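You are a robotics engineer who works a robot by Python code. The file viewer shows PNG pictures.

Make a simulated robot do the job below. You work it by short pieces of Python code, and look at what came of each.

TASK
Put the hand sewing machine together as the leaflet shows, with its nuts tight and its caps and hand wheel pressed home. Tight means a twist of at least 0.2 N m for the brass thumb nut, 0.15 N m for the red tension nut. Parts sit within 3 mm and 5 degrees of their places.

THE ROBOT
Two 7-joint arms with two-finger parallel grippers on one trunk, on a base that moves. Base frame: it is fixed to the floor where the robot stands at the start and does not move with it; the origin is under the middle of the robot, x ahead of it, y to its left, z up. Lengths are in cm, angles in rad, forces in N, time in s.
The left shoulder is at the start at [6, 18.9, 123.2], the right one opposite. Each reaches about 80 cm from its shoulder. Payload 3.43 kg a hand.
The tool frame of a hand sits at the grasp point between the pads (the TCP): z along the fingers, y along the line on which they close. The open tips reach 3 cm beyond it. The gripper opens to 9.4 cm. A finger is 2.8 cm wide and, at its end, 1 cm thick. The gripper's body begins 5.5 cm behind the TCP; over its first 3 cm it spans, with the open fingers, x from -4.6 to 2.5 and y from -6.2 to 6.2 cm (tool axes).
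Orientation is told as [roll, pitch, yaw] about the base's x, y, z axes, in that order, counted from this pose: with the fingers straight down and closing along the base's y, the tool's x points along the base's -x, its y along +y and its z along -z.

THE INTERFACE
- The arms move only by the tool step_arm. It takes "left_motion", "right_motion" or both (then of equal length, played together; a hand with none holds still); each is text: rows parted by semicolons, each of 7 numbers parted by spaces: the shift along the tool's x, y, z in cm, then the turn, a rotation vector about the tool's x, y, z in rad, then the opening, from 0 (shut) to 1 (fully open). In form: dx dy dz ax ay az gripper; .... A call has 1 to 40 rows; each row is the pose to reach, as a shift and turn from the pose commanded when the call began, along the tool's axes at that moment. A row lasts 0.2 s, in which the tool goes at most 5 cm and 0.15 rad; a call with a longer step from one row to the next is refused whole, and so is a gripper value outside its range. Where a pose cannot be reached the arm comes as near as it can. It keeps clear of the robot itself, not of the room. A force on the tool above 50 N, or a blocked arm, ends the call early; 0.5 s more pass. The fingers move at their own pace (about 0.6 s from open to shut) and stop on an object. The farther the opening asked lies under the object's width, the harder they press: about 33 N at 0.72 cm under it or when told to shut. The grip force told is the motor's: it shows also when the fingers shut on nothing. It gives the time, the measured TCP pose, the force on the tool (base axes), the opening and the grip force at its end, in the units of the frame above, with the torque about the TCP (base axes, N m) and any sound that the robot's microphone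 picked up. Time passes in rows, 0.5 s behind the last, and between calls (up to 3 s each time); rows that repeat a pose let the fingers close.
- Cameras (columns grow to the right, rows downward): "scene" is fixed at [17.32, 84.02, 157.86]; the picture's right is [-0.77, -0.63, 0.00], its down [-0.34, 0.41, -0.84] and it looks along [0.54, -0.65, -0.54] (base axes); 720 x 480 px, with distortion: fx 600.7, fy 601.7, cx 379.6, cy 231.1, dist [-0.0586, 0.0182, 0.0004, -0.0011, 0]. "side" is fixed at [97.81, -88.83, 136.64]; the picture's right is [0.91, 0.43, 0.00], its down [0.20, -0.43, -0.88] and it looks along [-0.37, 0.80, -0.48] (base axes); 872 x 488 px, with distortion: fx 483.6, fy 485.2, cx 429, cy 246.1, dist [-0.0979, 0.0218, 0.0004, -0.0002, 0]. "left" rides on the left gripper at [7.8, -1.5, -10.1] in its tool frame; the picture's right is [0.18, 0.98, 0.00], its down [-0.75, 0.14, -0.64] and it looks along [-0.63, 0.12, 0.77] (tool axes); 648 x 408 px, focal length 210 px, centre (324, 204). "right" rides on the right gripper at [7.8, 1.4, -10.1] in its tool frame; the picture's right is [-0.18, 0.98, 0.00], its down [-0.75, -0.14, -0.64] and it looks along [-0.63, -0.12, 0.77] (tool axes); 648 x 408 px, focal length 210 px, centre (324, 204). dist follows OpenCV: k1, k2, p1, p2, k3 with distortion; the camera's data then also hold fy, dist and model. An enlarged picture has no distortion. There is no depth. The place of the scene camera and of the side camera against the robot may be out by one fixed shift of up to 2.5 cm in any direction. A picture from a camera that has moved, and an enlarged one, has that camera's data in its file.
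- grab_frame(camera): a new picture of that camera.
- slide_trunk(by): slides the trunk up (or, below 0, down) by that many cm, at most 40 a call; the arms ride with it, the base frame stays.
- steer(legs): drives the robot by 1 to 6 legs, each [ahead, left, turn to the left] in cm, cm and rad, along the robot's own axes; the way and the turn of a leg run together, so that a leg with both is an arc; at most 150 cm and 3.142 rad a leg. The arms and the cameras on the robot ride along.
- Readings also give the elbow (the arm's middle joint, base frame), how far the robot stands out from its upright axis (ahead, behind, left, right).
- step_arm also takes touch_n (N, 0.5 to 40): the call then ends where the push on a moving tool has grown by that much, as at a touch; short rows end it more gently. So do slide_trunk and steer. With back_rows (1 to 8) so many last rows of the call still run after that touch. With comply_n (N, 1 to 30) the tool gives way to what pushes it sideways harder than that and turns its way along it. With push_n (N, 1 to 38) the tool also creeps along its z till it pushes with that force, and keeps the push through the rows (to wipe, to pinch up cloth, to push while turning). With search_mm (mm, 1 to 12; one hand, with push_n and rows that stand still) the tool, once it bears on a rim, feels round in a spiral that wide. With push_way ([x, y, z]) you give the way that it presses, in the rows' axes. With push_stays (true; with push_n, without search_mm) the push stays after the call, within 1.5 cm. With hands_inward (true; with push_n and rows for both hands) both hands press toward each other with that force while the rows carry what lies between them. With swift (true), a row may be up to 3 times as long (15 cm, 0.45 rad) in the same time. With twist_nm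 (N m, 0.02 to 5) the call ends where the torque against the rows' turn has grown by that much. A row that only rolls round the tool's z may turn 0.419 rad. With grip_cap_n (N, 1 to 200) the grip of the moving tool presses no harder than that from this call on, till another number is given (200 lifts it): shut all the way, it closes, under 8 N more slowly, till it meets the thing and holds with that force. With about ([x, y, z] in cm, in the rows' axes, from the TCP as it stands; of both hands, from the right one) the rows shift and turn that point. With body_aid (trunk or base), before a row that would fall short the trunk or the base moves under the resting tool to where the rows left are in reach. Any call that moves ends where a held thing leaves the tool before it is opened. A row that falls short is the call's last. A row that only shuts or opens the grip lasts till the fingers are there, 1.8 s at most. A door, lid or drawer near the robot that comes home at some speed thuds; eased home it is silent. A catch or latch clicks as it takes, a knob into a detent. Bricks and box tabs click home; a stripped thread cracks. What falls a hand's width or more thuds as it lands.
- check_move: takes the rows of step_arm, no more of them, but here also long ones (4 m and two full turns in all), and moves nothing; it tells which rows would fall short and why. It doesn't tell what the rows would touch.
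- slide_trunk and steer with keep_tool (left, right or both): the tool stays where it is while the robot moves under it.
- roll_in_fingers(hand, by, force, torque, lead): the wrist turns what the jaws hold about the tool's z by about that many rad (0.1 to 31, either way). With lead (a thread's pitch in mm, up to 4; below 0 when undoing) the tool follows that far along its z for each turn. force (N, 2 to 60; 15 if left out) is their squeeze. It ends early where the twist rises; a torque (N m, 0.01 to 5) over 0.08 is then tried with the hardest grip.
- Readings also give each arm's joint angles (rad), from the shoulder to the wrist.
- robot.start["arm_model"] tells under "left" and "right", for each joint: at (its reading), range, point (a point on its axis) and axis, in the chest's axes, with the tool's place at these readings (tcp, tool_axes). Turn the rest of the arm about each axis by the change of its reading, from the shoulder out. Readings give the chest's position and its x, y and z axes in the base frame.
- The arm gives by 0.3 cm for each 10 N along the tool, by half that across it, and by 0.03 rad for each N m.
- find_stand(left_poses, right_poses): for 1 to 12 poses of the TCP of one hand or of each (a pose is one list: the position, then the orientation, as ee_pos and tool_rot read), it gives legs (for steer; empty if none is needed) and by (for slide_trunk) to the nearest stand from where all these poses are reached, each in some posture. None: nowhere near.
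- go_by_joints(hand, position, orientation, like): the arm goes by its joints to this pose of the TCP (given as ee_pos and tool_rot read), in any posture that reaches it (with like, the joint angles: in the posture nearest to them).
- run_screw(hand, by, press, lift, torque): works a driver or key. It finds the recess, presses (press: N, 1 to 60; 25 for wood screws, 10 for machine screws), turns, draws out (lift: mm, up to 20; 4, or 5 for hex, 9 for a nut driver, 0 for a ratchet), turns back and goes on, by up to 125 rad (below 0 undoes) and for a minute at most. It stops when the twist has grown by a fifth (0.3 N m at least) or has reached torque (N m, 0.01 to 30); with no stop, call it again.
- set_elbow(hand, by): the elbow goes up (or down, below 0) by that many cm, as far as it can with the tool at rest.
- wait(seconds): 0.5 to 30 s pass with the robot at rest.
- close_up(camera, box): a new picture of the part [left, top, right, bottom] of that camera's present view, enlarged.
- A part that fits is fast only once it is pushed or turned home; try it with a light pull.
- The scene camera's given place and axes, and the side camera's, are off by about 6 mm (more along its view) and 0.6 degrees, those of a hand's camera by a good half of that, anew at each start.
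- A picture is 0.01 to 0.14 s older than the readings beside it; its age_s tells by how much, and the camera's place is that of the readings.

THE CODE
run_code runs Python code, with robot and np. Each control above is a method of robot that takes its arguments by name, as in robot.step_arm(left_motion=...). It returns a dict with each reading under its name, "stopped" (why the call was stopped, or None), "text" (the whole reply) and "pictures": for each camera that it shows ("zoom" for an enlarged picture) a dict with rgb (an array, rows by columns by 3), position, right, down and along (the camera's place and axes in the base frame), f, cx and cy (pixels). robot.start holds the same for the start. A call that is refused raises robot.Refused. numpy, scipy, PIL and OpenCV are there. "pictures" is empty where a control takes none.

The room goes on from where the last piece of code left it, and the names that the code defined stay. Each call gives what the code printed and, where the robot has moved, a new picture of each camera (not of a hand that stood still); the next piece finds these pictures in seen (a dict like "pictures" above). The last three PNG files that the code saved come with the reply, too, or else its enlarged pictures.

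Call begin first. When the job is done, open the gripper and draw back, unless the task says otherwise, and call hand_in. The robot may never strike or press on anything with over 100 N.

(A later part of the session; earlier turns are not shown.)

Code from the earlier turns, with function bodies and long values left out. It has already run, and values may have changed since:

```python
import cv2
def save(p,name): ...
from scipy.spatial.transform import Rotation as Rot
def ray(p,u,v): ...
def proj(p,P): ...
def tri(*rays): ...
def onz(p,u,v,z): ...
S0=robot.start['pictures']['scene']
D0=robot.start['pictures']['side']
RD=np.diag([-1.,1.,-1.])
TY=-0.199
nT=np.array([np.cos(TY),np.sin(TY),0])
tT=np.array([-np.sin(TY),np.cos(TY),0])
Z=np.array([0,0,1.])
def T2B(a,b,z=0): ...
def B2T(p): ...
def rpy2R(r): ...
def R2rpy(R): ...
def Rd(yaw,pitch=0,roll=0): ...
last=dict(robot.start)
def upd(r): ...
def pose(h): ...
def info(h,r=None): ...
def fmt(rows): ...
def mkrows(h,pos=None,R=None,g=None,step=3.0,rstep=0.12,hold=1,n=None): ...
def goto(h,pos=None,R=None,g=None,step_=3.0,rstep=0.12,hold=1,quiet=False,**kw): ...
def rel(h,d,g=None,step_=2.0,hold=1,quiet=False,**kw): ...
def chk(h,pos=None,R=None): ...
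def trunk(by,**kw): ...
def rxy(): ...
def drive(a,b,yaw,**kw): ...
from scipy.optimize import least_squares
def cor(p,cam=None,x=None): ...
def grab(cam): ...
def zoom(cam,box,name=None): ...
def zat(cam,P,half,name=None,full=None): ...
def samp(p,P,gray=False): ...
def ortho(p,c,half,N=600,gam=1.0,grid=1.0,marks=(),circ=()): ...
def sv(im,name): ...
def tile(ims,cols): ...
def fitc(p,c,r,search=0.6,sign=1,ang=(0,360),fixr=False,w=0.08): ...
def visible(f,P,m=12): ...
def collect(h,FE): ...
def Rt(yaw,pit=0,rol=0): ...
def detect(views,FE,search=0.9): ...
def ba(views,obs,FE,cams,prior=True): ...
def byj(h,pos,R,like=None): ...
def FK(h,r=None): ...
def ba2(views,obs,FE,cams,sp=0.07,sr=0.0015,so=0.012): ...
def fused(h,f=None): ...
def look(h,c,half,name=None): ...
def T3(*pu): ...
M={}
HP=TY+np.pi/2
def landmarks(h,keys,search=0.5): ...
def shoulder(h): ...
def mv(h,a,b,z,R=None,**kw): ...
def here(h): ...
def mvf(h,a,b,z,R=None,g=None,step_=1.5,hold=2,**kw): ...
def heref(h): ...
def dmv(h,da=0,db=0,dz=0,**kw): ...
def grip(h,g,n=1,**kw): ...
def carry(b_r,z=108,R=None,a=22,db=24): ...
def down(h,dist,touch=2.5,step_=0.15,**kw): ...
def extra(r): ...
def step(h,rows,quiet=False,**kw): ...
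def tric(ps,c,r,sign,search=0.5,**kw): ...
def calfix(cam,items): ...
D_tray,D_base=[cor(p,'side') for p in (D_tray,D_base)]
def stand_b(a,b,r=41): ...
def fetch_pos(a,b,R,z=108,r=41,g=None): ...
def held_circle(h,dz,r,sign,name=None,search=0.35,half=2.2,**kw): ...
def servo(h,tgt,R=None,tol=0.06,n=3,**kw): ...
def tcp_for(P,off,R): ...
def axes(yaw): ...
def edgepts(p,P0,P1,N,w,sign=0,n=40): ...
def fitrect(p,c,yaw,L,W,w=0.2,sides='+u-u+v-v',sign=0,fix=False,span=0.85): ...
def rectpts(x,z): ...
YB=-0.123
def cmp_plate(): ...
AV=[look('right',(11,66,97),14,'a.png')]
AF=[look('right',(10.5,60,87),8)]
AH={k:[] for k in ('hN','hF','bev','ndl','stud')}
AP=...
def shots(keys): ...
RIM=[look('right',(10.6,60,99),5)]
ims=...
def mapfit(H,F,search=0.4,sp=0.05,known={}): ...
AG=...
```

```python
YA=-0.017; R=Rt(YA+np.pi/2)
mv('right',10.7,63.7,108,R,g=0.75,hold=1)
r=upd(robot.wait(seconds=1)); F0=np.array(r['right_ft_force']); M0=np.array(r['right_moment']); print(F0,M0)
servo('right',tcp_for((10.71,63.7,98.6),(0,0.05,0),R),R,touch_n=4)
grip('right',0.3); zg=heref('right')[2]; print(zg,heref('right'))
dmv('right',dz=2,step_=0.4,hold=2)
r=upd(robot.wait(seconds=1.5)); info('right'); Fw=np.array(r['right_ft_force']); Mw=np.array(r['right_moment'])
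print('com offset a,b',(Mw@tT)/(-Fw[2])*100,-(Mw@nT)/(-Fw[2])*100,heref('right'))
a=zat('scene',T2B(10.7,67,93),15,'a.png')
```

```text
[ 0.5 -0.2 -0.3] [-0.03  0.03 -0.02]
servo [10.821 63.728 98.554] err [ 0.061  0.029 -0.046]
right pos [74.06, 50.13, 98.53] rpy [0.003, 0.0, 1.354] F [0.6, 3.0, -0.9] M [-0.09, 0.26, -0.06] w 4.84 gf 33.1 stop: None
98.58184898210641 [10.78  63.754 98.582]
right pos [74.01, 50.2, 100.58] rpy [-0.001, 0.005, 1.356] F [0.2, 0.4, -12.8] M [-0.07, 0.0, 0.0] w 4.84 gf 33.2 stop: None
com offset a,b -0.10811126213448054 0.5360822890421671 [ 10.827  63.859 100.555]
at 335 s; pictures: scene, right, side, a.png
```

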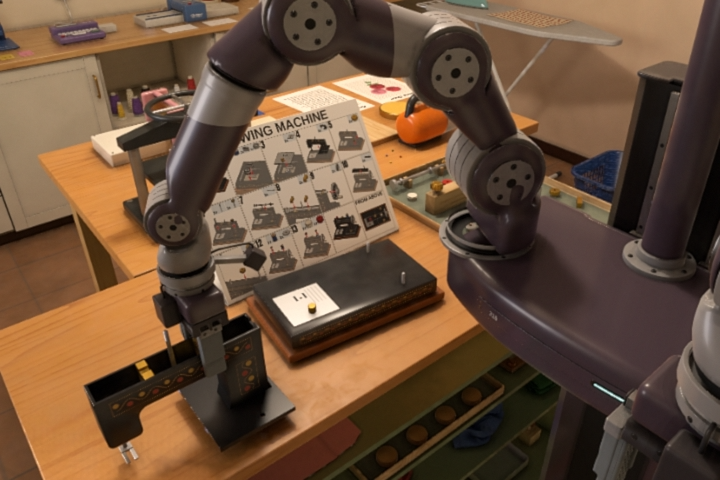

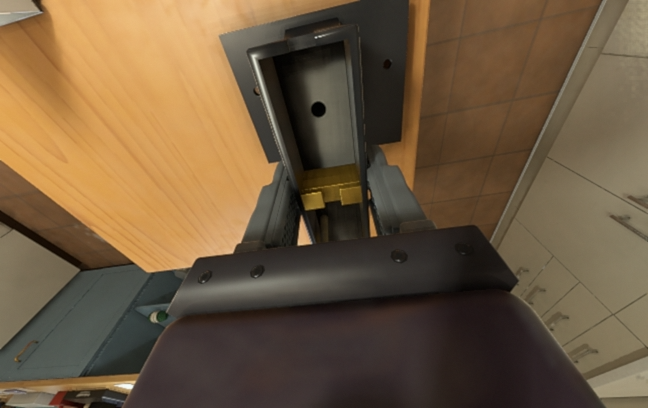

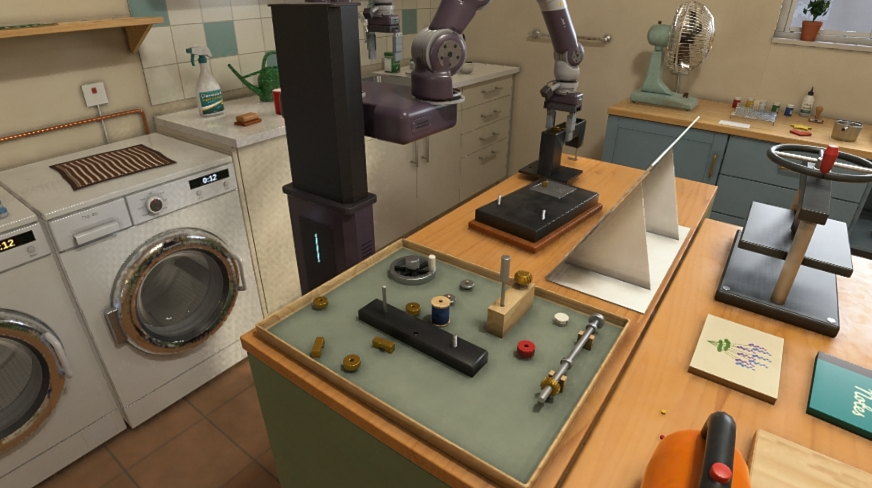

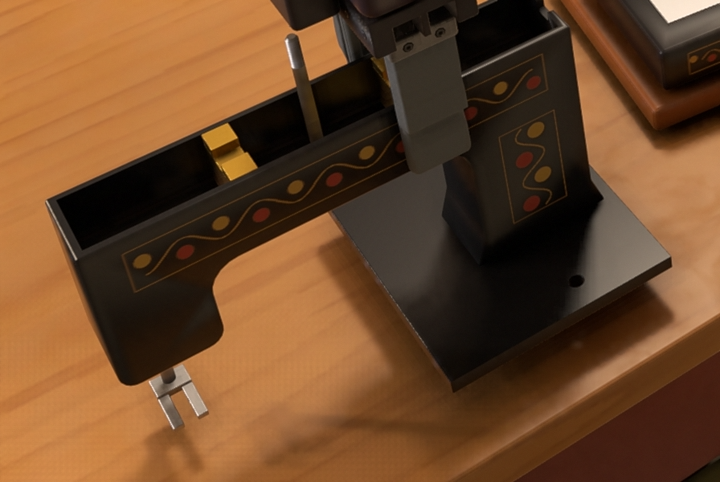

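```python
t=heref('right'); dz=t[2]-zg; print(dz)
p=look('right',(10.8,63.3,t[2]-0.5),3.5,'b.png')
pN=look('right',AG['hN']+[0.05,0.1,dz],1.8); pB=look('right',AG['bev']+[0.05,0.1,dz],1.8); pF=look('right',AG['hF']+[0.05,0.1,dz],1.8)
t=B2T(pN['pose'][0])
fN=fitc(pN,(4.73,59.6,86.7+dz),0.365,0.5,0); fB=fitc(pB,(10.7,59.55,96.1+dz),0.44,0.5,1); print(t,fN,fB)
pR=look('right',(10.7,59,87+dz),9)
sv(tile([ortho(pN,(4.7,59.6,86.7+dz),1.5,300,0.5,0.5,circ=[fN[:3]]),ortho(pF,(16.7,59.4,86.7+dz),1.5,300,0.5,0.5),ortho(pB,(10.7,59.5,96.1+dz),1.5,300,0.5,0.5,circ=[fB[:3]])],3),'c.png')
sv(ortho(pR,(10.7,61,86.7+dz),9,720,0.5,1),'a.png')
```

```text
1.9732089293745219
[ 10.827  63.859 100.555] [ 4.729 59.511  0.365  0.004  0.811] [10.663 59.445  0.437  0.     0.999]
at 335 s; pictures: b.png, c.png, a.png
```

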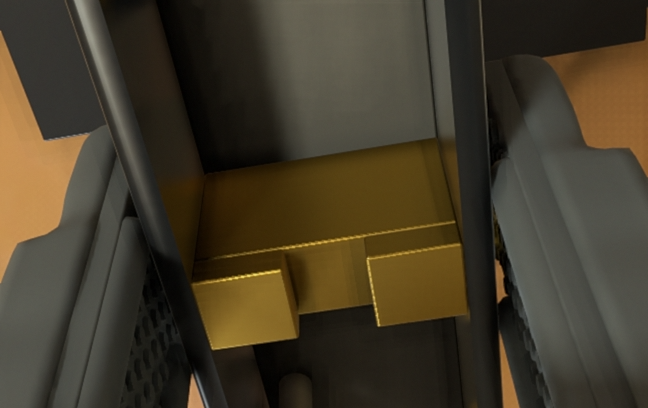

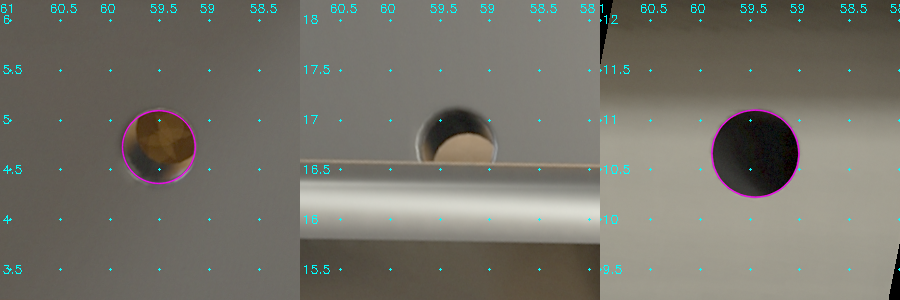

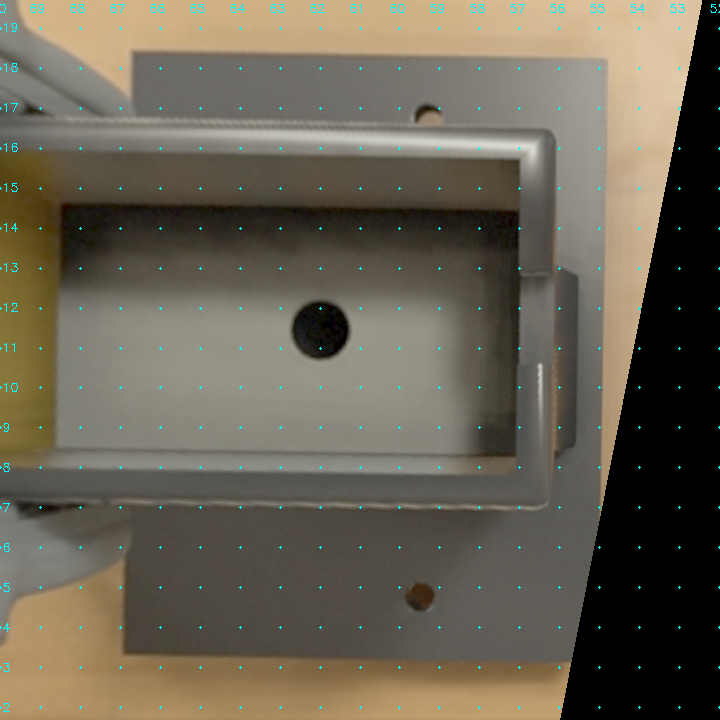

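```python
Rh=pN['pose'][1]; offA=Rh.T@(-0.102*nT-4.44*tT-12.58*Z); offN=Rh.T@(T2B(fN[0],fN[1],86.7+dz)-pN['pose'][0]); print(offA,offN)
RA=Rot.from_rotvec(Z*(-0.1225+0.015)).as_matrix()@Rt(Rot.from_matrix(Rh@RD).as_euler('xyz')[2]-TY)
dmv('right',dz=8,step_=1.2,hold=1)
drive(-26,-8,HP)
mid=(M['studN']+M['studF'])/2
tg=tcp_for((mid[0],mid[1],95.5),offA,RA); print(tg,here('right'))
mv('right',*tg,RA,step_=1.2,rstep=0.03,hold=3); info('right'); print(last['right_joint angles'])
a=zat('scene',T2B(19,32,96),16,'a.png')
```

```text
[ 4.378  0.044 12.602] [ 4.384  6.041 11.898]
robot at [-25.976  -8.615] 1.378 None
[ 19.633  28.666 108.102] [ 10.831  32.758 108.52 ]
right pos [75.87, 13.96, 107.98] rpy [0.001, 0.004, 1.245] F [0.8, 1.2, -12.7] M [-0.08, 0.04, 0.0] w 4.84 gf 33.4 stop: None
[0.714, 0.415, 0.382, 1.6, -0.002, 0.745, -0.581]
at 342 s; pictures: scene, right, left, side, a.png
```

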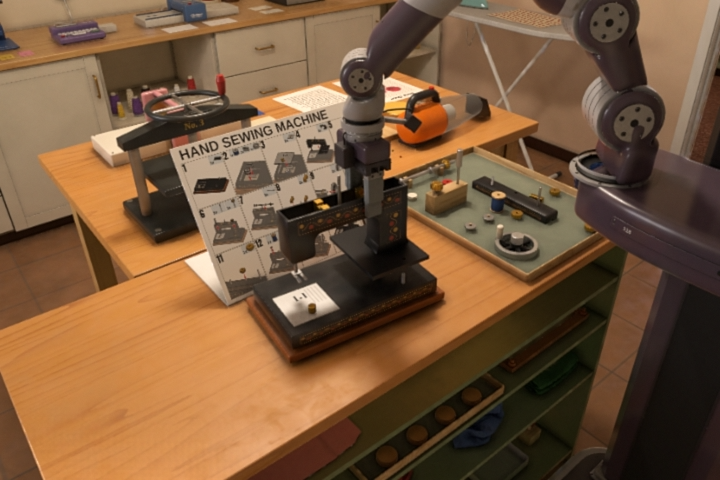

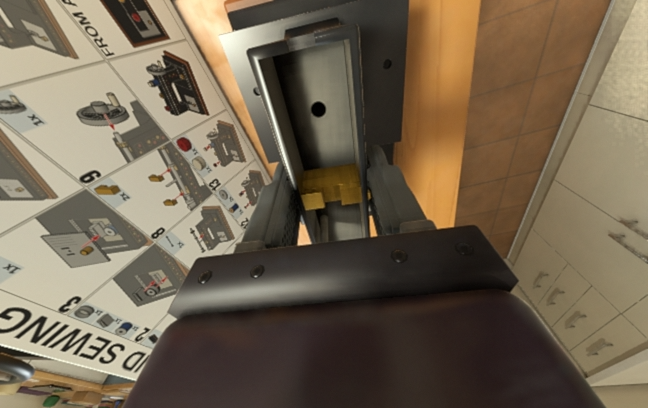

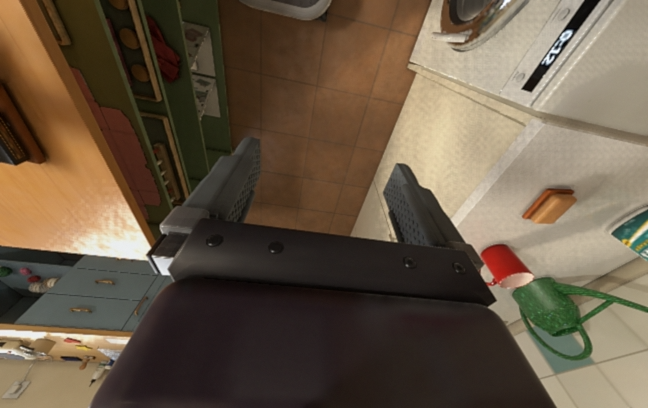

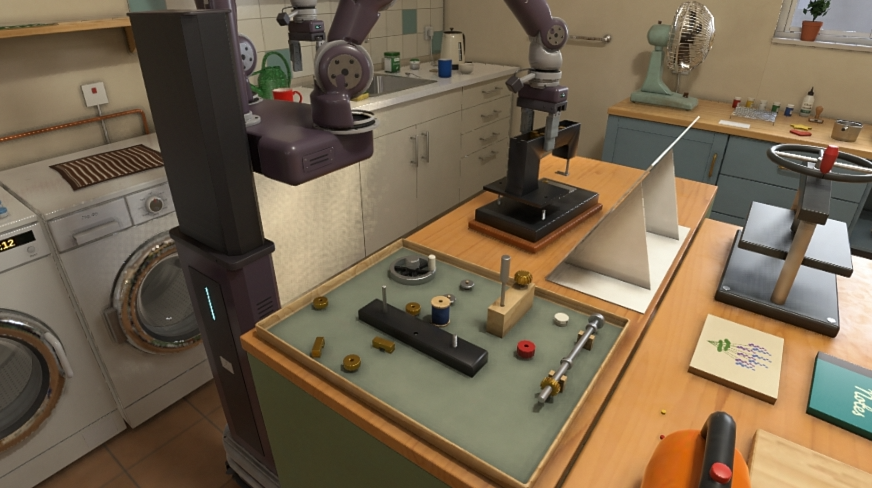

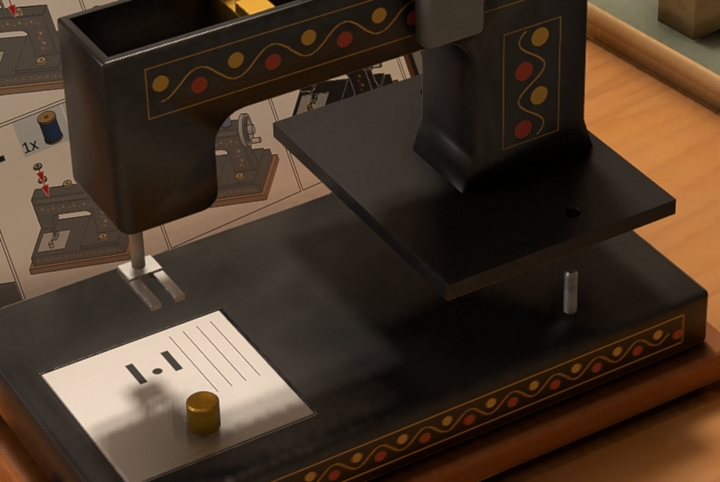

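```python
tg=tcp_for((mid[0],mid[1],93.2),offA,RA)
servo('right',tg,RA,touch_n=3)
def holes():
    ims=[]
    for k,oy in (('studN',offN[1]),('studF',offN[1]-12.0)):
        p=look('right',M[k]+[0,0,0.5],1.0); tp,Rh=p['pose']; o=np.array([offN[0]+(0.0 if k=='studN' else 0.0),oy,offN[2]])
        top=B2T(tp+Rh@o); bot=B2T(tp+Rh@(o+[0,0,0.7])); print(k,'hole bottom',bot,'stud',M[k],'diff',M[k]-bot)
        im=ortho(p,(M[k][0],M[k][1],M[k][2]),0.8,400,0.5,0.2,marks=[bot],circ=[(bot[0],bot[1],0.365)]); ims.append(im)
    sv(tile(ims,2),'a.png')
holes(); info('right')
b=zat('scene',T2B(*M['studN']),3,'b.png')
```

```text
servo [ 19.533  28.72  105.743] err [-0.101  0.054 -0.059]
studN hole bottom [13.01 25.11 93.14] stud [13.026 25.068 92.975] diff [ 0.016 -0.042 -0.165]
studF hole bottom [24.931 23.736 93.116] stud [25.075 23.585 92.978] diff [ 0.143 -0.151 -0.137]
right pos [75.7, 14.04, 105.75] rpy [0.002, -0.004, 1.257] F [-0.8, -0.4, -12.7] M [-0.11, 0.04, 0.01] w 4.84 gf 32.7 stop: None
at 345 s; pictures: scene, right, side, a.png, b.png
```

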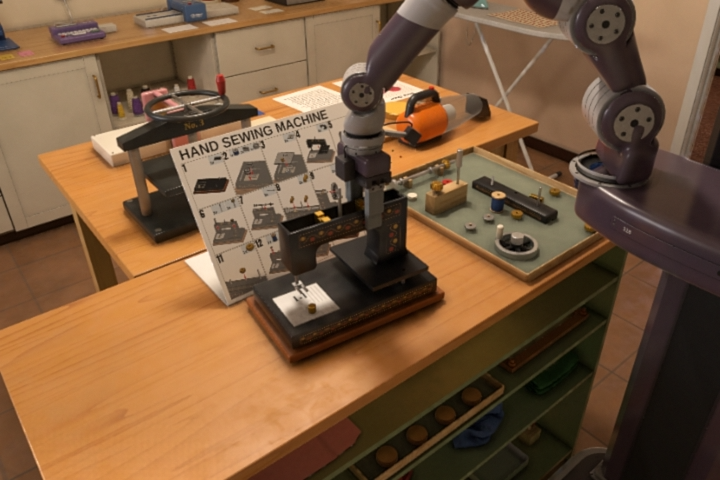

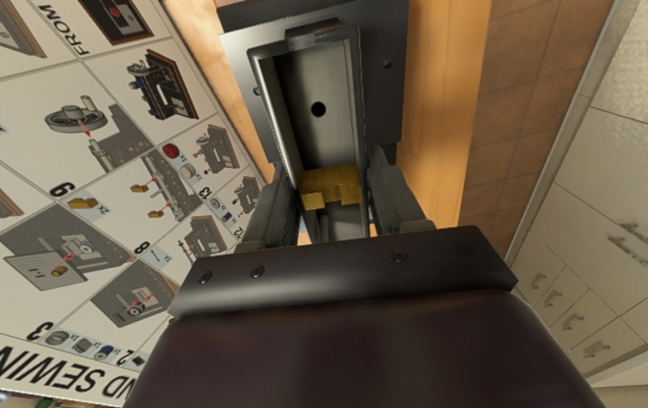

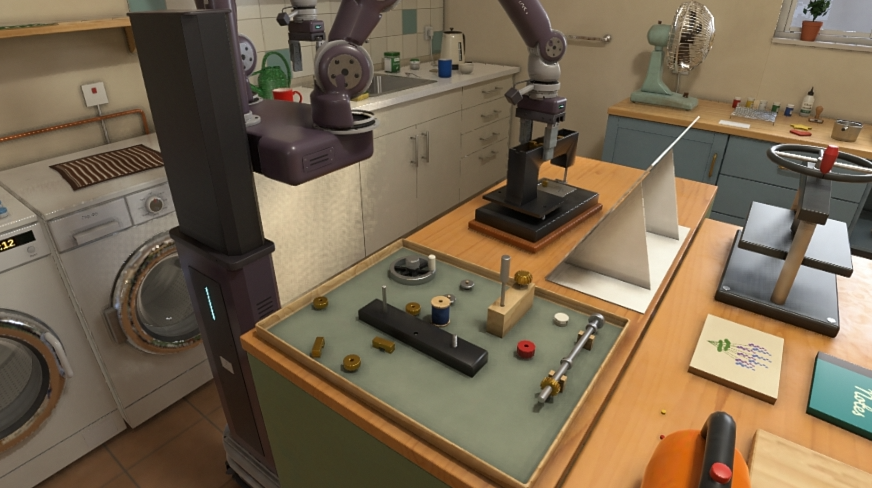

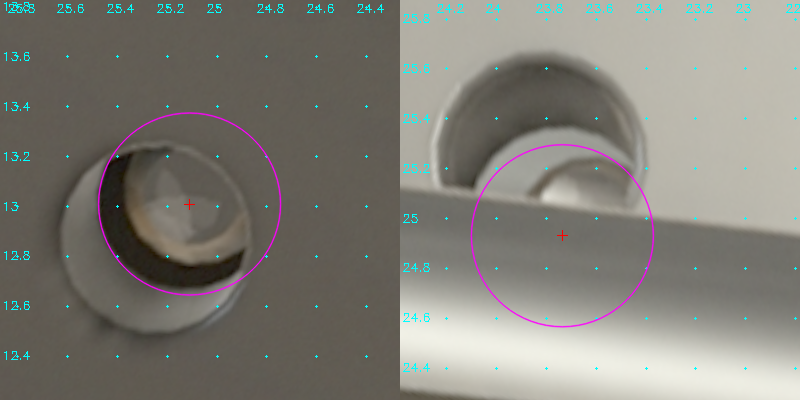

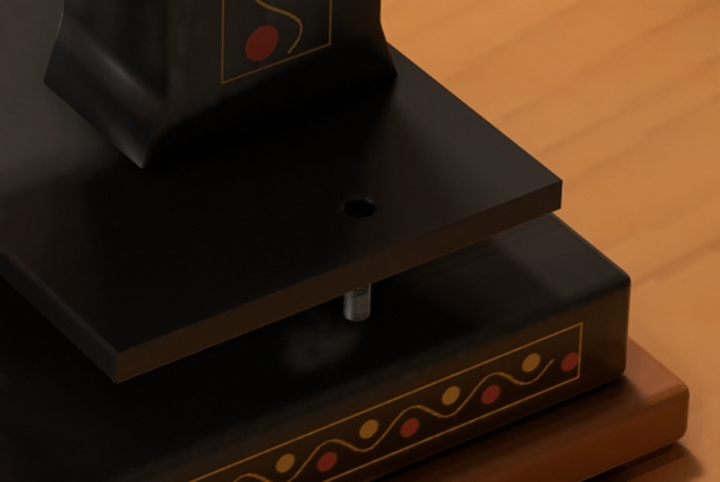

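```python
def nudge(h,da=0,db=0,dz=0,dyaw=0,hold=2,**kw):
    p0,R0=pose(h); return goto(h,p0+da*nT+db*tT+dz*Z,Rot.from_rotvec(Z*dyaw).as_matrix()@R0,hold=hold,quiet=True,**kw)
nudge('right',0.045,-0.09,0,-0.008)
down('right',0.9,3.0,0.08)
holes(); info('right')
```

```text
at [ 19.674  28.667 104.917] F [0.6, 0.3, -12.5] free
studN hole bottom [13.108 25.091 92.326] stud [13.026 25.068 92.975] diff [-0.081 -0.023  0.649]
studF hole bottom [25.013 23.586 92.302] stud [25.075 23.585 92.978] diff [ 0.062 -0.001  0.676]
right pos [75.7, 14.01, 104.9] rpy [0.002, -0.001, 1.246] F [0.6, 0.3, -12.5] M [-0.13, 0.04, -0.01] w 4.84 gf 32.8 stop: None
at 349 s; pictures: scene, right, side, a.png
```

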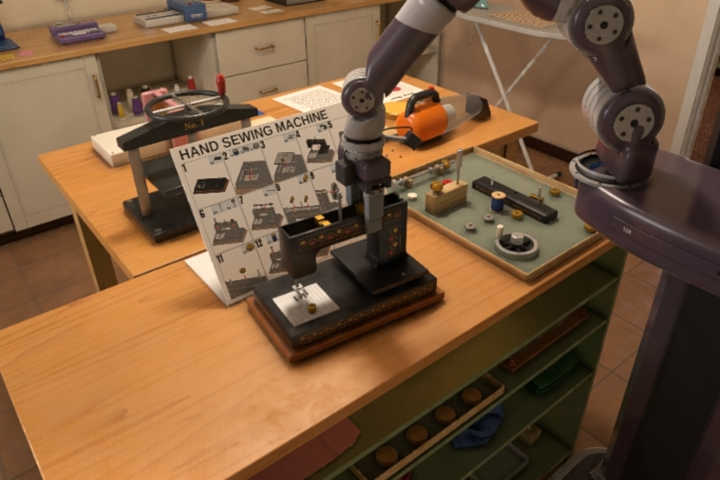

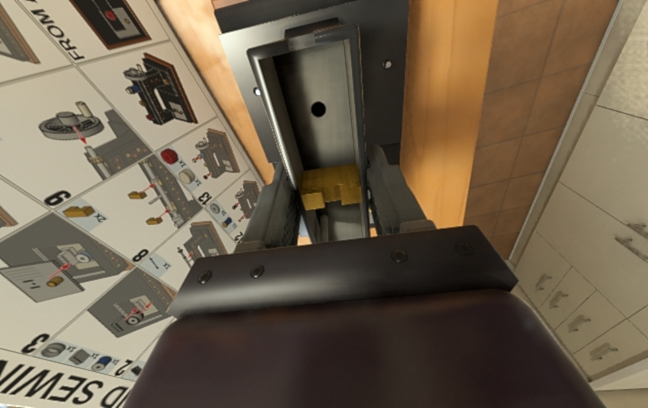

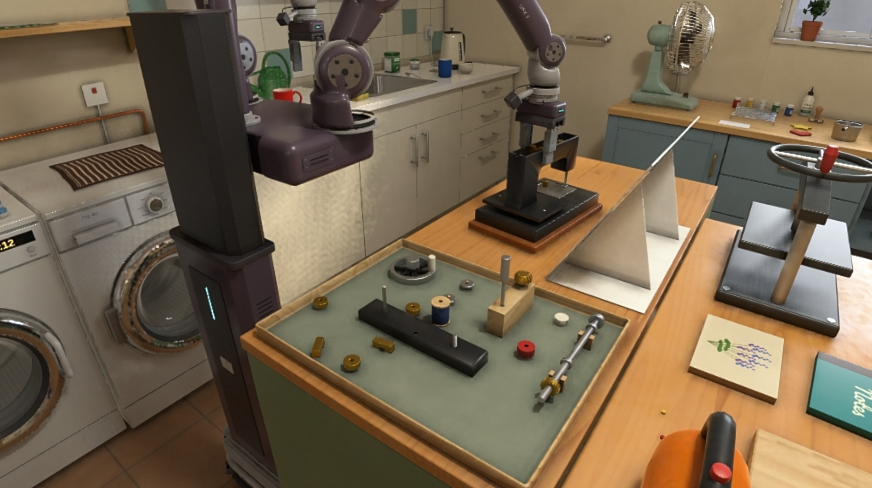

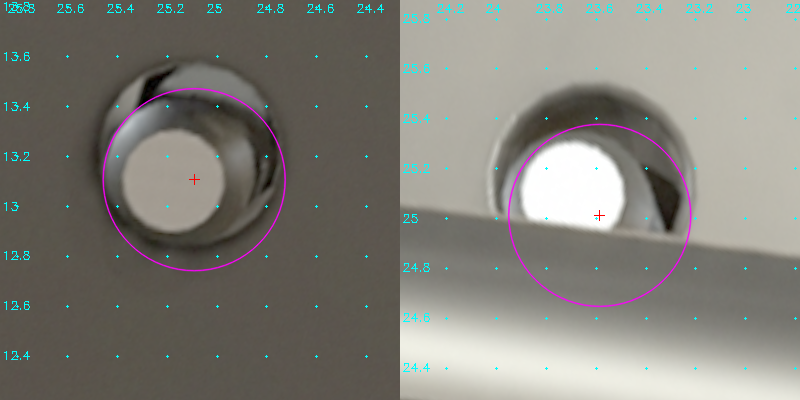

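```python
dmv('right',-0.02,0.04,0,hold=0)
down('right',2.2,11.0,0.1)
r=upd(robot.wait(seconds=0.6)); info('right')
b=zat('scene',T2B(17,32,92),14,'b.png')
```

```text
stop: stopped in row 18 (right hand): the force on the tool changed by as much as was asked; the
at [ 19.62   28.673 103.617] F [-1.7, 0.0, -7.5] touched
right pos [75.8, 14.0, 103.62] rpy [-0.001, -0.004, 1.244] F [0.5, -0.9, -11.5] M [-0.08, -0.02, 0.02] w 4.84 gf 33.4 stop: None
at 354 s; pictures: scene, right, side, b.png
```

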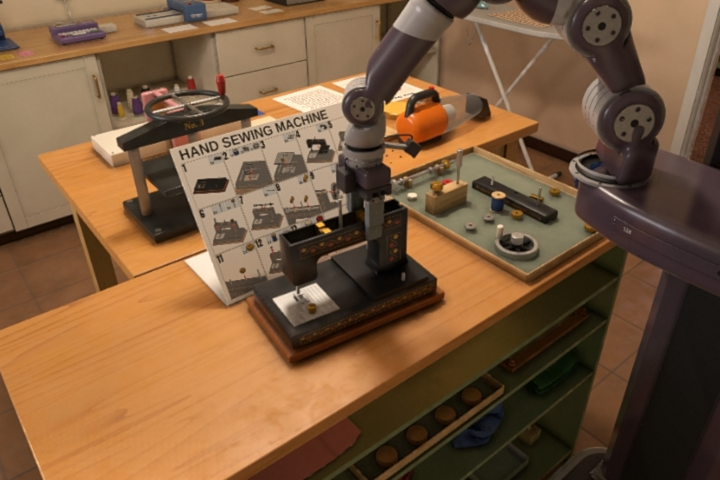

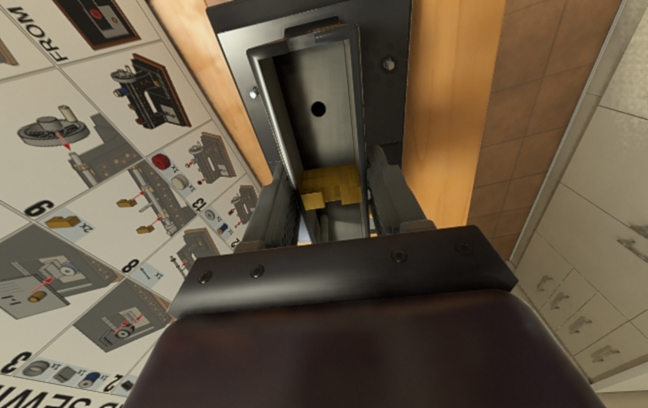

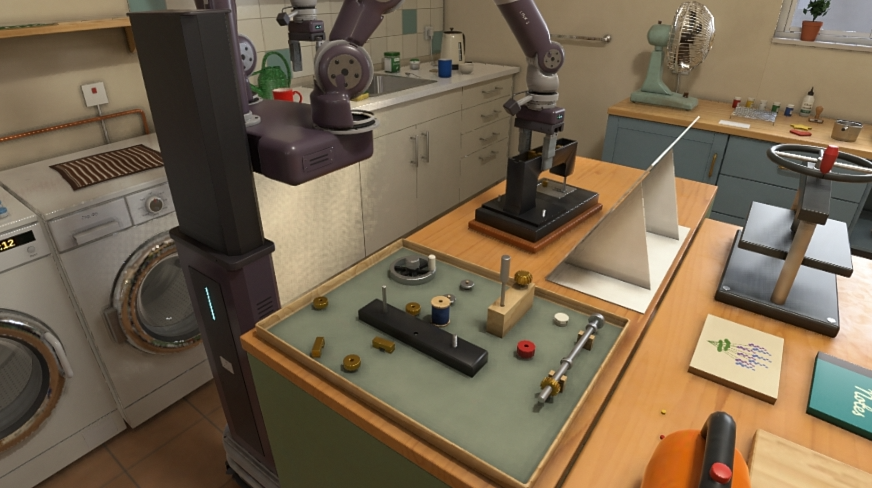

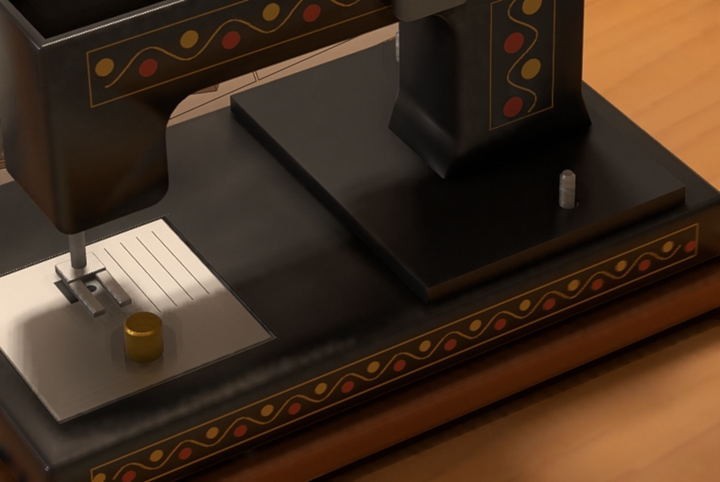

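```python
dmv('right',dz=-0.3,step_=0.1,hold=3); info('right'); print(heref('right'))
grip('right',0.75,1,quiet=True); dmv('right',dz=9,step_=1.5,g=0.75)
def A2B(P):
    "casting point measured at its start place -> on the bed"
    m=np.array([10.69,59.41]); d=np.array(P[:2])-m; th=-0.1225+0.016; c,s=np.cos(th),np.sin(th)
    return np.array([mid[0]+c*d[0]-s*d[1],mid[1]+s*d[0]+c*d[1],P[2]+5.0])
AP={'bev':A2B((10.66,59.45,96.1)),'ndl':A2B((10.895,76.7,96.2)),'stud':A2B(AG['stud']),'studN':M['studN'],'studF':M['studF']}; print(AP)
AH={k:[] for k in AP}
R9=Rt(YB+np.pi/2)
mv('right',19.3,27,113,R9,g=1,hold=3); shots(['bev','stud','studN','studF']); RIM=[look('right',(19.5,27,104),7)]
mv('right',20,35,113,R9,hold=3); shots(['bev','stud','ndl','studN','studF']); RIM.append(look('right',(20,33,104),9))
mv('right',21,44,113,R9,hold=3); shots(['ndl']); RIM.append(look('right',(21,40,104),6))
mv('right',25,38,113,Rt(YB),hold=3); shots(['stud','ndl','bev']); RIM.append(look('right',(21,37,104),8))
mv('right',24,27,113,Rt(YB),hold=3); shots(['stud','ndl','bev']); RIM.append(look('right',(20,27,104),8))
print(last['right_joint angles'])
MG=mapfit(AH,{'bev':(*AP['bev'],0.44,1),'ndl':(*AP['ndl'],0.337,1),'stud':(*AP['stud'],0.2,-1),'studN':(*M['studN'],0.2,-1),'studF':(*M['studF'],0.2,-1)})
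sv(ortho(RIM[1],(20,33,104.2),9,720,0.6,1),'a.png')
```

```text
right pos [75.81, 14.0, 103.62] rpy [-0.001, -0.006, 1.244] F [1.4, -0.9, -1.2] M [0.05, 0.49, 0.02] w 4.85 gf 33.1 stop: None
[ 19.677  28.653 103.643]
{'bev': array([ 19.025,  24.37 , 101.1  ]), 'ndl': array([ 21.092,  41.497, 101.2  ]), 'stud': array([ 21.219,  32.61 , 107.271]), 'studN': array([13.026, 25.068, 92.975]), 'studF': array([25.075, 23.585, 92.978])}
  >> right hand out of reach, approached as far as the arm can: row 1 (row 1: joint 6 at its end (1 is at the shoulder); short by 1.9 cm and 0.0 rad)
  >> right hand out of reach, approached as far as the arm can: row 2 (row 2: joint 6 at its end (1 is at the shoulder); short by 0.5 cm and 0.105 rad)
[0.817, 0.494, 0.141, 1.623, -0.005, 0.881, 0.885]
rej bev [18.806 24.073  0.44   9.     0.   ]
rej bev [18.806 24.073  0.44   9.     0.   ]
rej studN [12.901 24.908  0.2    9.     0.   ]
bev [ 19.055  24.323 101.151] r [0.438 0.44 ]
ndl [ 21.173  41.48  101.166] r [0.338 0.337 0.337 0.337]
stud [ 21.252  32.527 107.356] r [0.201 0.2   0.199 0.199]
studN [13.15  25.156 92.976] r [0.232]
studF [25.044 23.636 93.255] r [0.202 0.201]
rms 0.010520370282431232 shifts 0.07282613143718018
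at 366 s; pictures: scene, right, side, a.png
```

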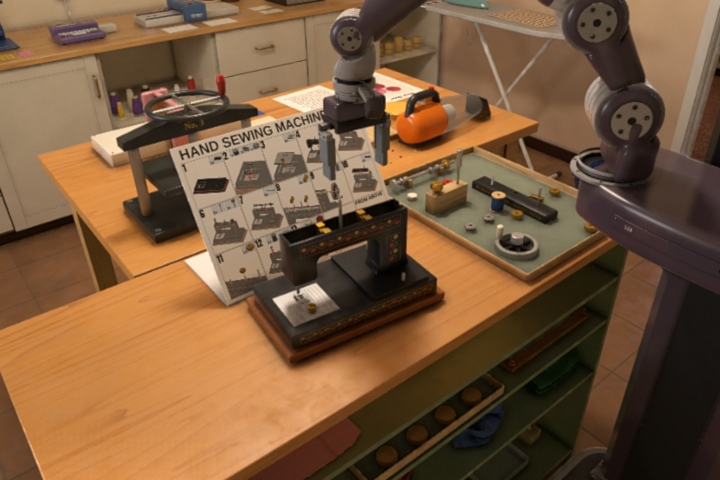

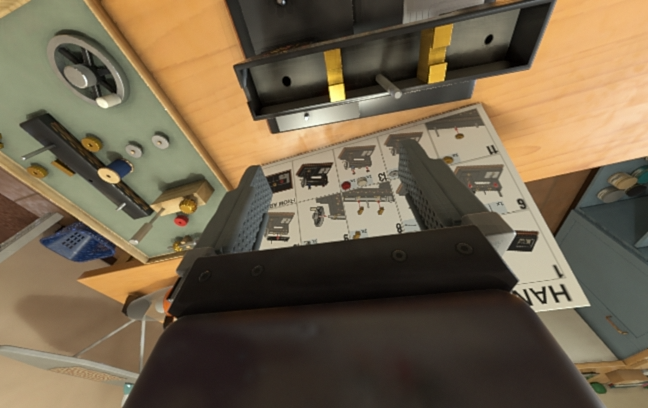

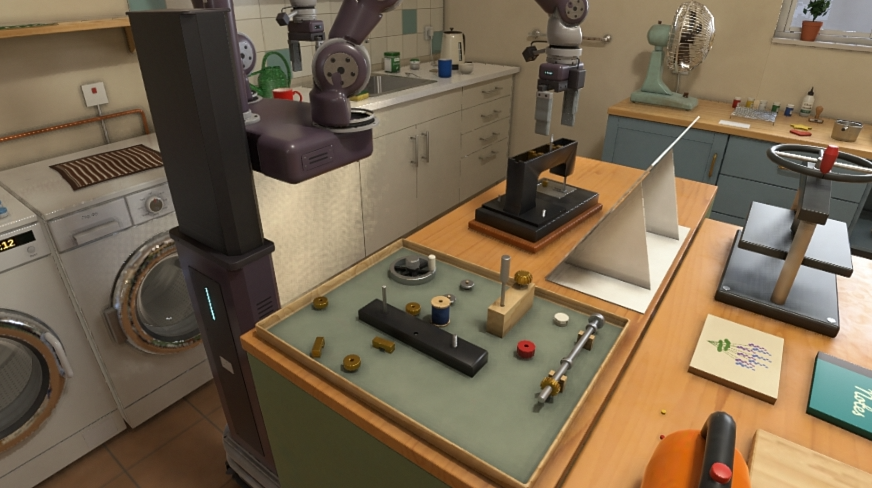

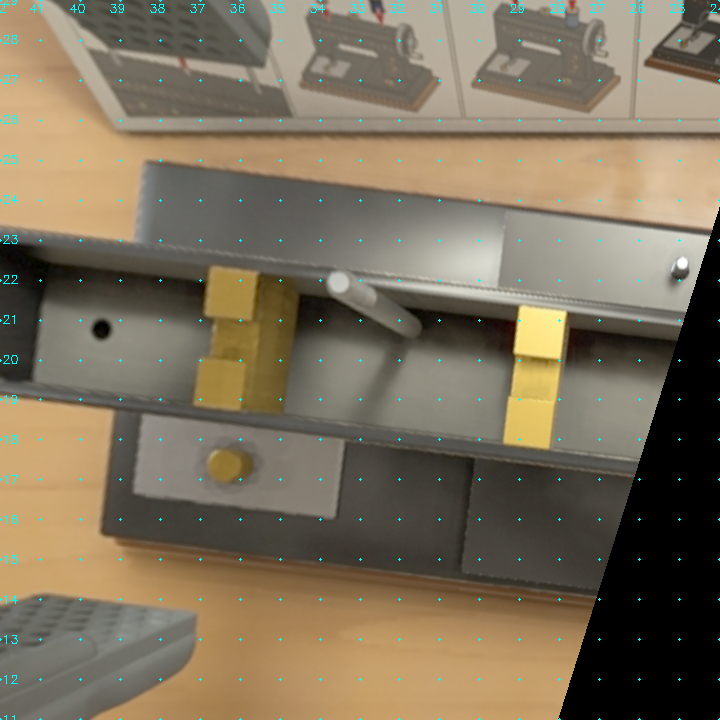

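```python
def plane(p,O,e1,e2,r1,r2,ppc=24,gam=0.7,grid=2,marks=()):
    "view of the plane O+s*e1+t*e2; s to the right, t downward"
    s=np.arange(r1[0],r1[1],1/ppc); t=np.arange(r2[0],r2[1],1/ppc)
    P=O+s[None,:,None]*e1+t[:,None,None]*e2; im=(255*(samp(p,P)/255)**gam).astype(np.uint8).copy()
    for a in np.arange(np.ceil(r1[0]/grid),r1[1]/grid)*grid:
        cv2.putText(im,'%g'%a,(int((a-r1[0])*ppc)-6,12),0,0.4,(0,255,255),1)
        for b in np.arange(np.ceil(r2[0]/grid),r2[1]/grid)*grid: cv2.circle(im,(int(round((a-r1[0])*ppc)),int(round((b-r2[0])*ppc))),1,(0,255,255),-1)
    for b in np.arange(np.ceil(r2[0]/grid),r2[1]/grid)*grid: cv2.putText(im,'%g'%b,(2,int((b-r2[0])*ppc)+4),0,0.4,(0,255,255),1)
    for a,b in marks: cv2.drawMarker(im,(int(round((a-r1[0])*ppc)),int(round((b-r2[0])*ppc))),(255,0,0),0,10,1)
    return im
fz=zat('side',T2B(19,27,92),9,'c.png')
mv('right',22,12,113,Rt(0),hold=0)
trunk(8)
drive(-26,-45,HP)
cam=B2T(cor(D_tray)['position']); print(cam)
P=np.array([22,-12,119.]); yaw=np.arctan2(cam[1]-P[1],cam[0]-P[0])
mv('right',*P,Rt(yaw+np.pi/2),g=0.33,hold=3)
tp,Rh=pose('right'); p=zat('side',tp-Rh[:,2]*11,22); im1=plane(p,tp,Rh[:,0],Rh[:,2],(-9,12),(-28,5),20)
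mv('right',*P,Rt(yaw),hold=3)
tp,Rh=pose('right'); p=zat('side',tp-Rh[:,2]*11,22); im2=plane(p,tp,Rh[:,1],Rh[:,2],(-9,9),(-28,5),20)
sv(tile([im1,im2],2),'a.png'); print(last['right_joint angles'])
```

```text
chest [23.7, -13.57, 131.33] None
robot at [-26.171 -44.675] 1.374 None
[ 62.544 -68.635 135.983]
[0.84, 0.403, 0.227, 1.751, 0.002, 0.764, 1.688]
at 378 s; pictures: scene, right, left, side, c.png, a.png
```

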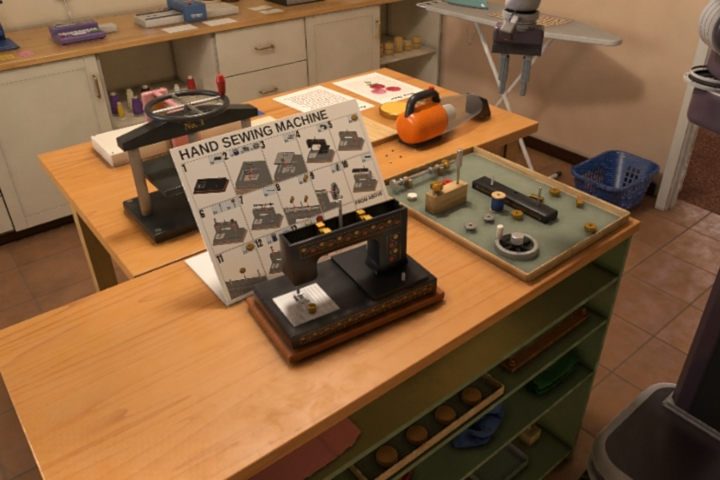

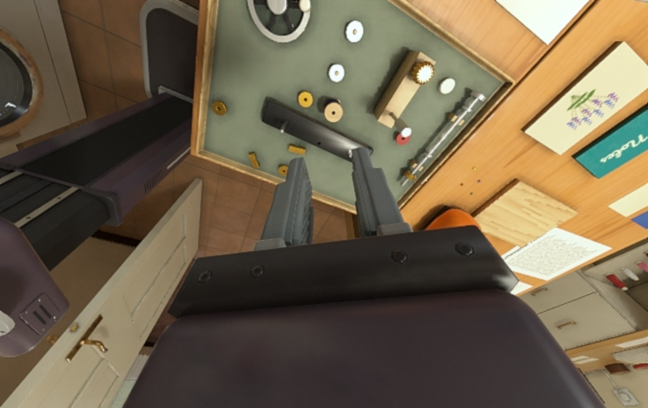

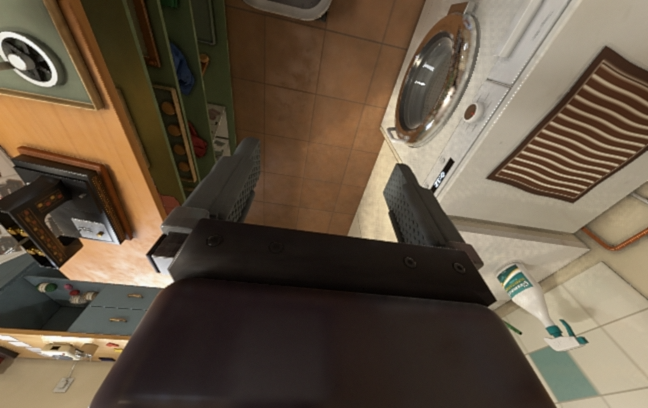

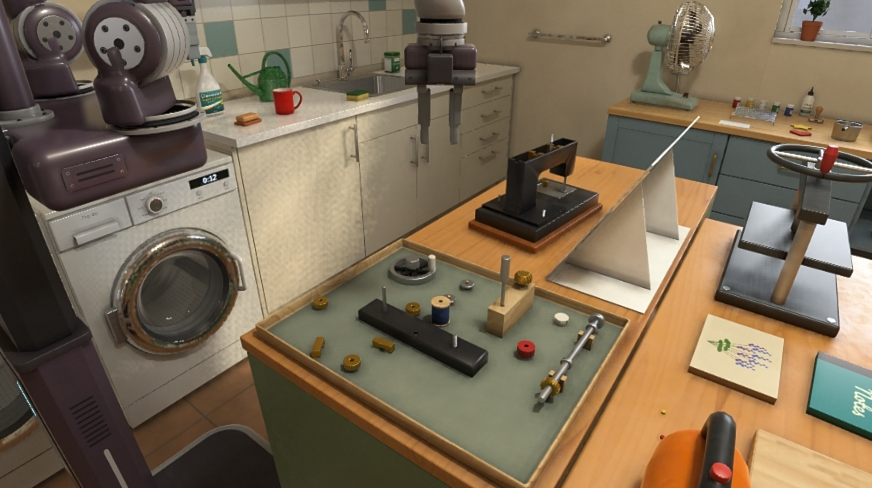

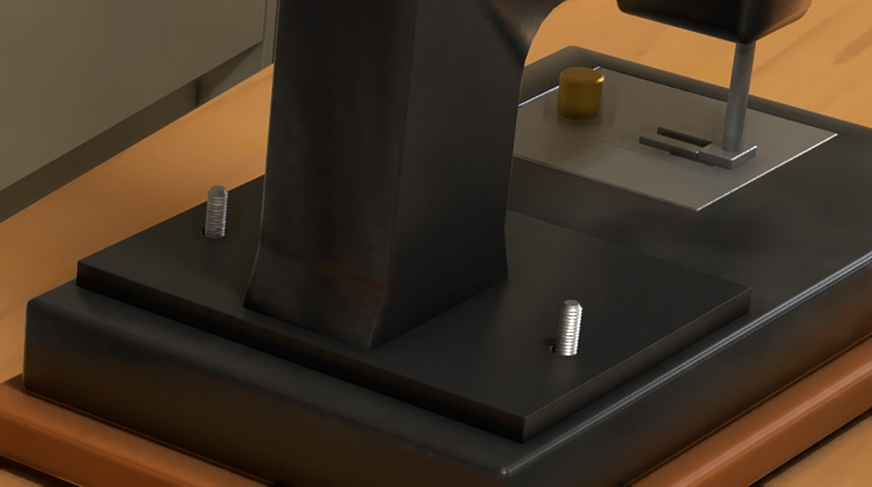

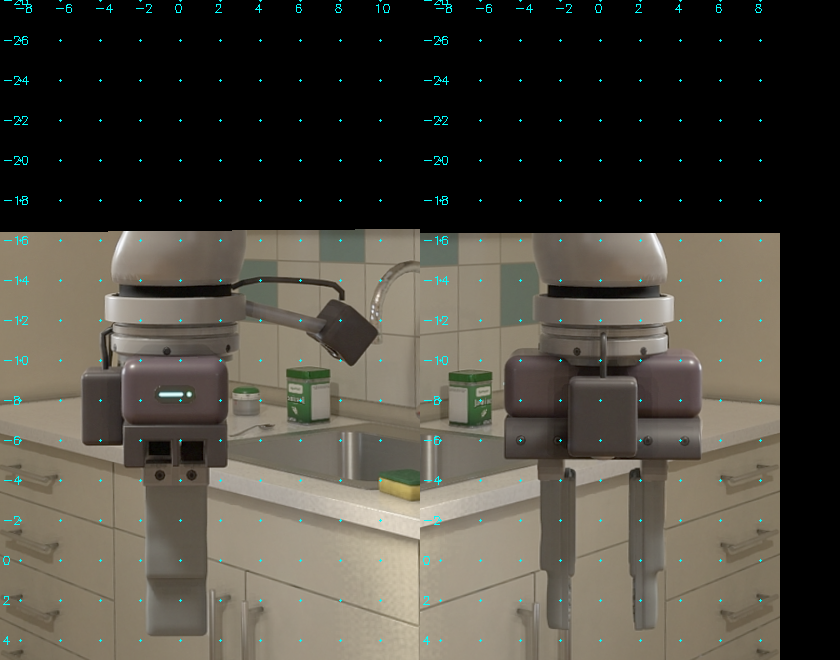

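```python
S0c=cor(S0,'scene'); D0c=cor(D0,'side')
LF={}
for k,(a,b) in {'TL':((168,150),(698,117)),'TR':((356,99),(648,170)),'BR':((399,233),(547,280))}.items(): LF[k],res=T3((S0c,a),(D0c,b)); print(k,LF[k],res)
LF['BL']=B2T(onz(S0c,228,305,85.9)); LF['BR2']=B2T(onz(S0c,399,233,85.9)); print(LF)
def boxpts(x,y,z,d=0.7):
    g=[np.linspace(a,b,max(2,int((b-a)/d)+1)) for a,b in (x,y,z)]; X=np.stack(np.meshgrid(*g,indexing='ij'),-1)
    m=np.zeros(X.shape[:3],bool); m[[0,-1]]=1; m[:,[0,-1]]=1; m[:,:,[0,-1]]=1; return X[m]
def cylpts(r,z0,z1,d=0.8):
    th=np.linspace(0,2*np.pi,32,endpoint=False); return np.array([[r*np.cos(t),r*np.sin(t),z] for t in th for z in np.arange(z0,z1+1e-6,d)])
def gripper_pts(w,h='right'):
    s=1 if h=='right' else -1
    body=[boxpts((-2.55,2.55),(-4.85,4.85),(-10.4,-5.3)),boxpts((-4.7,-2.5),(-1.8,1.8),(-9.7,-5.6)),cylpts(3.7,-17,-10.3),cylpts(5.0,-25,-17),
          boxpts((6.8,10.1),(s*1.4-1.7,s*1.4+1.7),(-13.2,-9.6)),boxpts((3,7),(s*1.0-0.8,s*1.0+0.8),(-14.2,-11.4))]
    fing=[]
    for q in (1,-1):
        fing+=[boxpts((-1.4,1.4),tuple(sorted((q*w/2,q*(w/2+1.05)))),(0.4,3.0),0.4),boxpts((-1.5,1.5),tuple(sorted((q*w/2,q*(w/2+1.6)))),(-5.4,0.4),0.5)]
    return np.vstack(body),np.vstack(fing)
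uM,vM=axes(-0.1225); OM=T2B(mid[0],mid[1],0)
def toM(P): d=P-OM; return np.stack([d@uM,d@vM,d[...,2]],-1)
def sdbox(Q,lo,hi):
    q=np.maximum(np.array(lo)-Q,Q-np.array(hi)); return np.linalg.norm(np.maximum(q,0),axis=-1)+np.minimum(q.max(-1),0)
OBS={'pillar':((-2.5,-3.6,90.8),(2.5,2.9,104.35)),'arm':((-2.5,-3.6,99.0),(2.5,19.4,104.35)),'head':((-2.5,13.5,95),(2.5,19.4,104.35)),'stud':((0.9,8.1,104),(1.6,8.8,107.4)),'foot':((-7.6,-4.7,90),(7.6,7.4,91.6)),'bed':((-9.2,-6.5,85),(9.2,24.5,90.85))}
def clear_pts(P,skip=()):
    Q=toM(P); d={k:sdbox(Q,*v).min() for k,v in OBS.items() if k not in skip}
    d['table']=(P[:,2]-86.0).min()
    o=T2B(*LF['BR2']); e1=T2B(*LF['BL'])-o; e2=T2B(*LF['TR'])-o; L1=np.linalg.norm(e1); e1/=L1; e2-=e1*(e2@e1); L2=np.linalg.norm(e2); e2/=L2; e3=np.cross(e1,e2); e3*=np.sign(e3@nT)
    d['leaf']=sdbox((P-o)@np.array([e1,e2,e3]).T,(0,0,0),(L1,L2,15)).min()
    k=min(d,key=d.get); return d[k],k
def Rtilt(psi,al,camup=True):
    "psi: bench azimuth the fingers point to; al: tilt from vertical; camup: camera on the upper side"
    d=np.cos(psi)*nT+np.sin(psi)*tT; z=np.sin(al)*d-np.cos(al)*Z; x=np.cos(al)*d+np.sin(al)*Z
    if not camup: x=-x
    return np.array([x,np.cross(z,x),z]).T
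def tipoff(al,camup=True,rc=0.5):
    "tool point that is lowest when tilted (rounded corner), on the closing plane"
    s=-1 if camup else 1
    return np.array([s*(1.4-rc+rc*np.sin(al)),0,3-rc+rc*np.cos(al)])
B_,F_=gripper_pts(3.4)
for nm in ('studN','studF'):
    print(nm)
    for al in np.radians([15,20,25,30,35,40,45,50,60]):
        ok=[]
        for ps in range(-180,270,5):
            R=Rtilt(np.radians(ps),al); tcp=T2B(M[nm][0],M[nm][1],91.85)-R@tipoff(al)
            c1,k1=clear_pts(B_@R.T+tcp); c2,k2=clear_pts(F_@R.T+tcp,('foot','bed'))
            if c1>0.8 and c2>0.4 and (-90<=ps<=120 if nm=='studN' else 45<=ps): ok.append(ps)
        print(int(round(np.degrees(al))),(ok[0],ok[-1],len(ok)*5-5) if ok else None)
```

```text
TL [ 48.115  50.592 112.206] [0.206 0.206]
TR [ 48.108   7.786 111.815] [0.343 0.343]
BR [33.136  8.634 85.522] [0.353 0.353]
{'TL': array([ 48.115,  50.592, 112.206]), 'TR': array([ 48.108,   7.786, 111.815]), 'BR': array([33.136,  8.634, 85.522]), 'BL': array([33.688, 50.188, 85.9  ]), 'BR2': array([32.264,  8.991, 85.9  ])}
studN
15 (-25, 10, 35)
20 (-25, 10, 35)
25 (-25, 15, 40)
30 (-30, 15, 45)
35 (-30, 15, 45)
40 (-35, 20, 55)
45 (-40, 25, 65)
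50 (-45, 30, 75)
60 (-75, 70, 135)
studF
15 (155, 190, 35)
20 (155, 190, 35)
25 (155, 195, 40)
30 (150, 195, 45)
35 (150, 195, 45)
40 (145, 200, 55)
45 (140, 205, 15)
50 (135, 140, 5)
60 (95, 240, 30)
at 378 s; pictures: none, as the robot has not moved
```

```python
def gripper_pts2(w,h='right'):
    B,Fg=gripper_pts(w,h); rc=0.45
    ex=np.abs(Fg[:,0])-(1.4-rc); ez=Fg[:,2]-(3-rc); m=(ex>0)&(ez>0); n=np.hypot(ex[m],ez[m]); k=np.minimum(1,rc/n)
    Fg=Fg.copy(); Fg[m,0]=np.sign(Fg[m,0])*(1.4-rc+ex[m]*k); Fg[m,2]=3-rc+ez[m]*k
    return B,Fg
B_,F_=gripper_pts2(3.2)
def nutpose(c,psi,al,ztip,back=0.2):
    R=Rtilt(psi,al); d=np.cos(psi)*nT+np.sin(psi)*tT
    return T2B(c[0],c[1],ztip)-R@tipoff(al)-back*d,R
for nm in ('studN','studF'):
    print(nm)
    for al in np.radians([20,25,30,35,40,45,50,55,60]):
        ok=[];why=[]
        for ps in (range(-100,175,5) if nm=='studN' else range(20,270,5)):
            tcp,R=nutpose(M[nm],np.radians(ps),al,91.85)
            c1,k1=clear_pts(B_@R.T+tcp); c2,k2=clear_pts(F_@R.T+tcp,('foot','bed'))
            ok.append((ps,c1>0.8 and c2>0.25,k1 if c1<=0.8 else 'f:'+k2))
        runs=[];st=None
        for i,(ps,o,k) in enumerate(ok):
            if o and st is None: st=(ps,ok[i-1][2])
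            if not o and st is not None: runs.append((st,(ps-5,k))); st=None
        print(int(round(np.degrees(al))),runs)
```

```text
studN
20 [((-35, 'arm'), (20, 'pillar'))]
25 [((-45, 'arm'), (30, 'pillar'))]
30 [((-50, 'arm'), (40, 'pillar'))]
35 [((-60, 'arm'), (45, 'pillar'))]
40 [((-65, 'arm'), (55, 'pillar'))]
45 [((-65, 'arm'), (65, 'pillar'))]
50 [((-70, 'arm'), (75, 'pillar'))]
55 [((-75, 'arm'), (80, 'f:pillar'))]
60 [((-75, 'arm'), (80, 'f:pillar'))]
studF
20 [((145, 'pillar'), (200, 'arm'))]
25 [((135, 'pillar'), (210, 'arm'))]
30 [((125, 'pillar'), (215, 'arm'))]
35 [((120, 'pillar'), (225, 'arm'))]
40 [((110, 'pillar'), (230, 'arm'))]
45 [((100, 'pillar'), (150, 'leaf')), ((205, 'leaf'), (235, 'arm'))]
50 [((90, 'pillar'), (135, 'leaf')), ((220, 'leaf'), (235, 'arm'))]
55 [((85, 'pillar'), (130, 'leaf')), ((230, 'leaf'), (240, 'arm'))]
60 [((85, 'f:pillar'), (125, 'leaf')), ((235, 'leaf'), (240, 'arm'))]
at 378 s; pictures: none, as the robot has not moved
```

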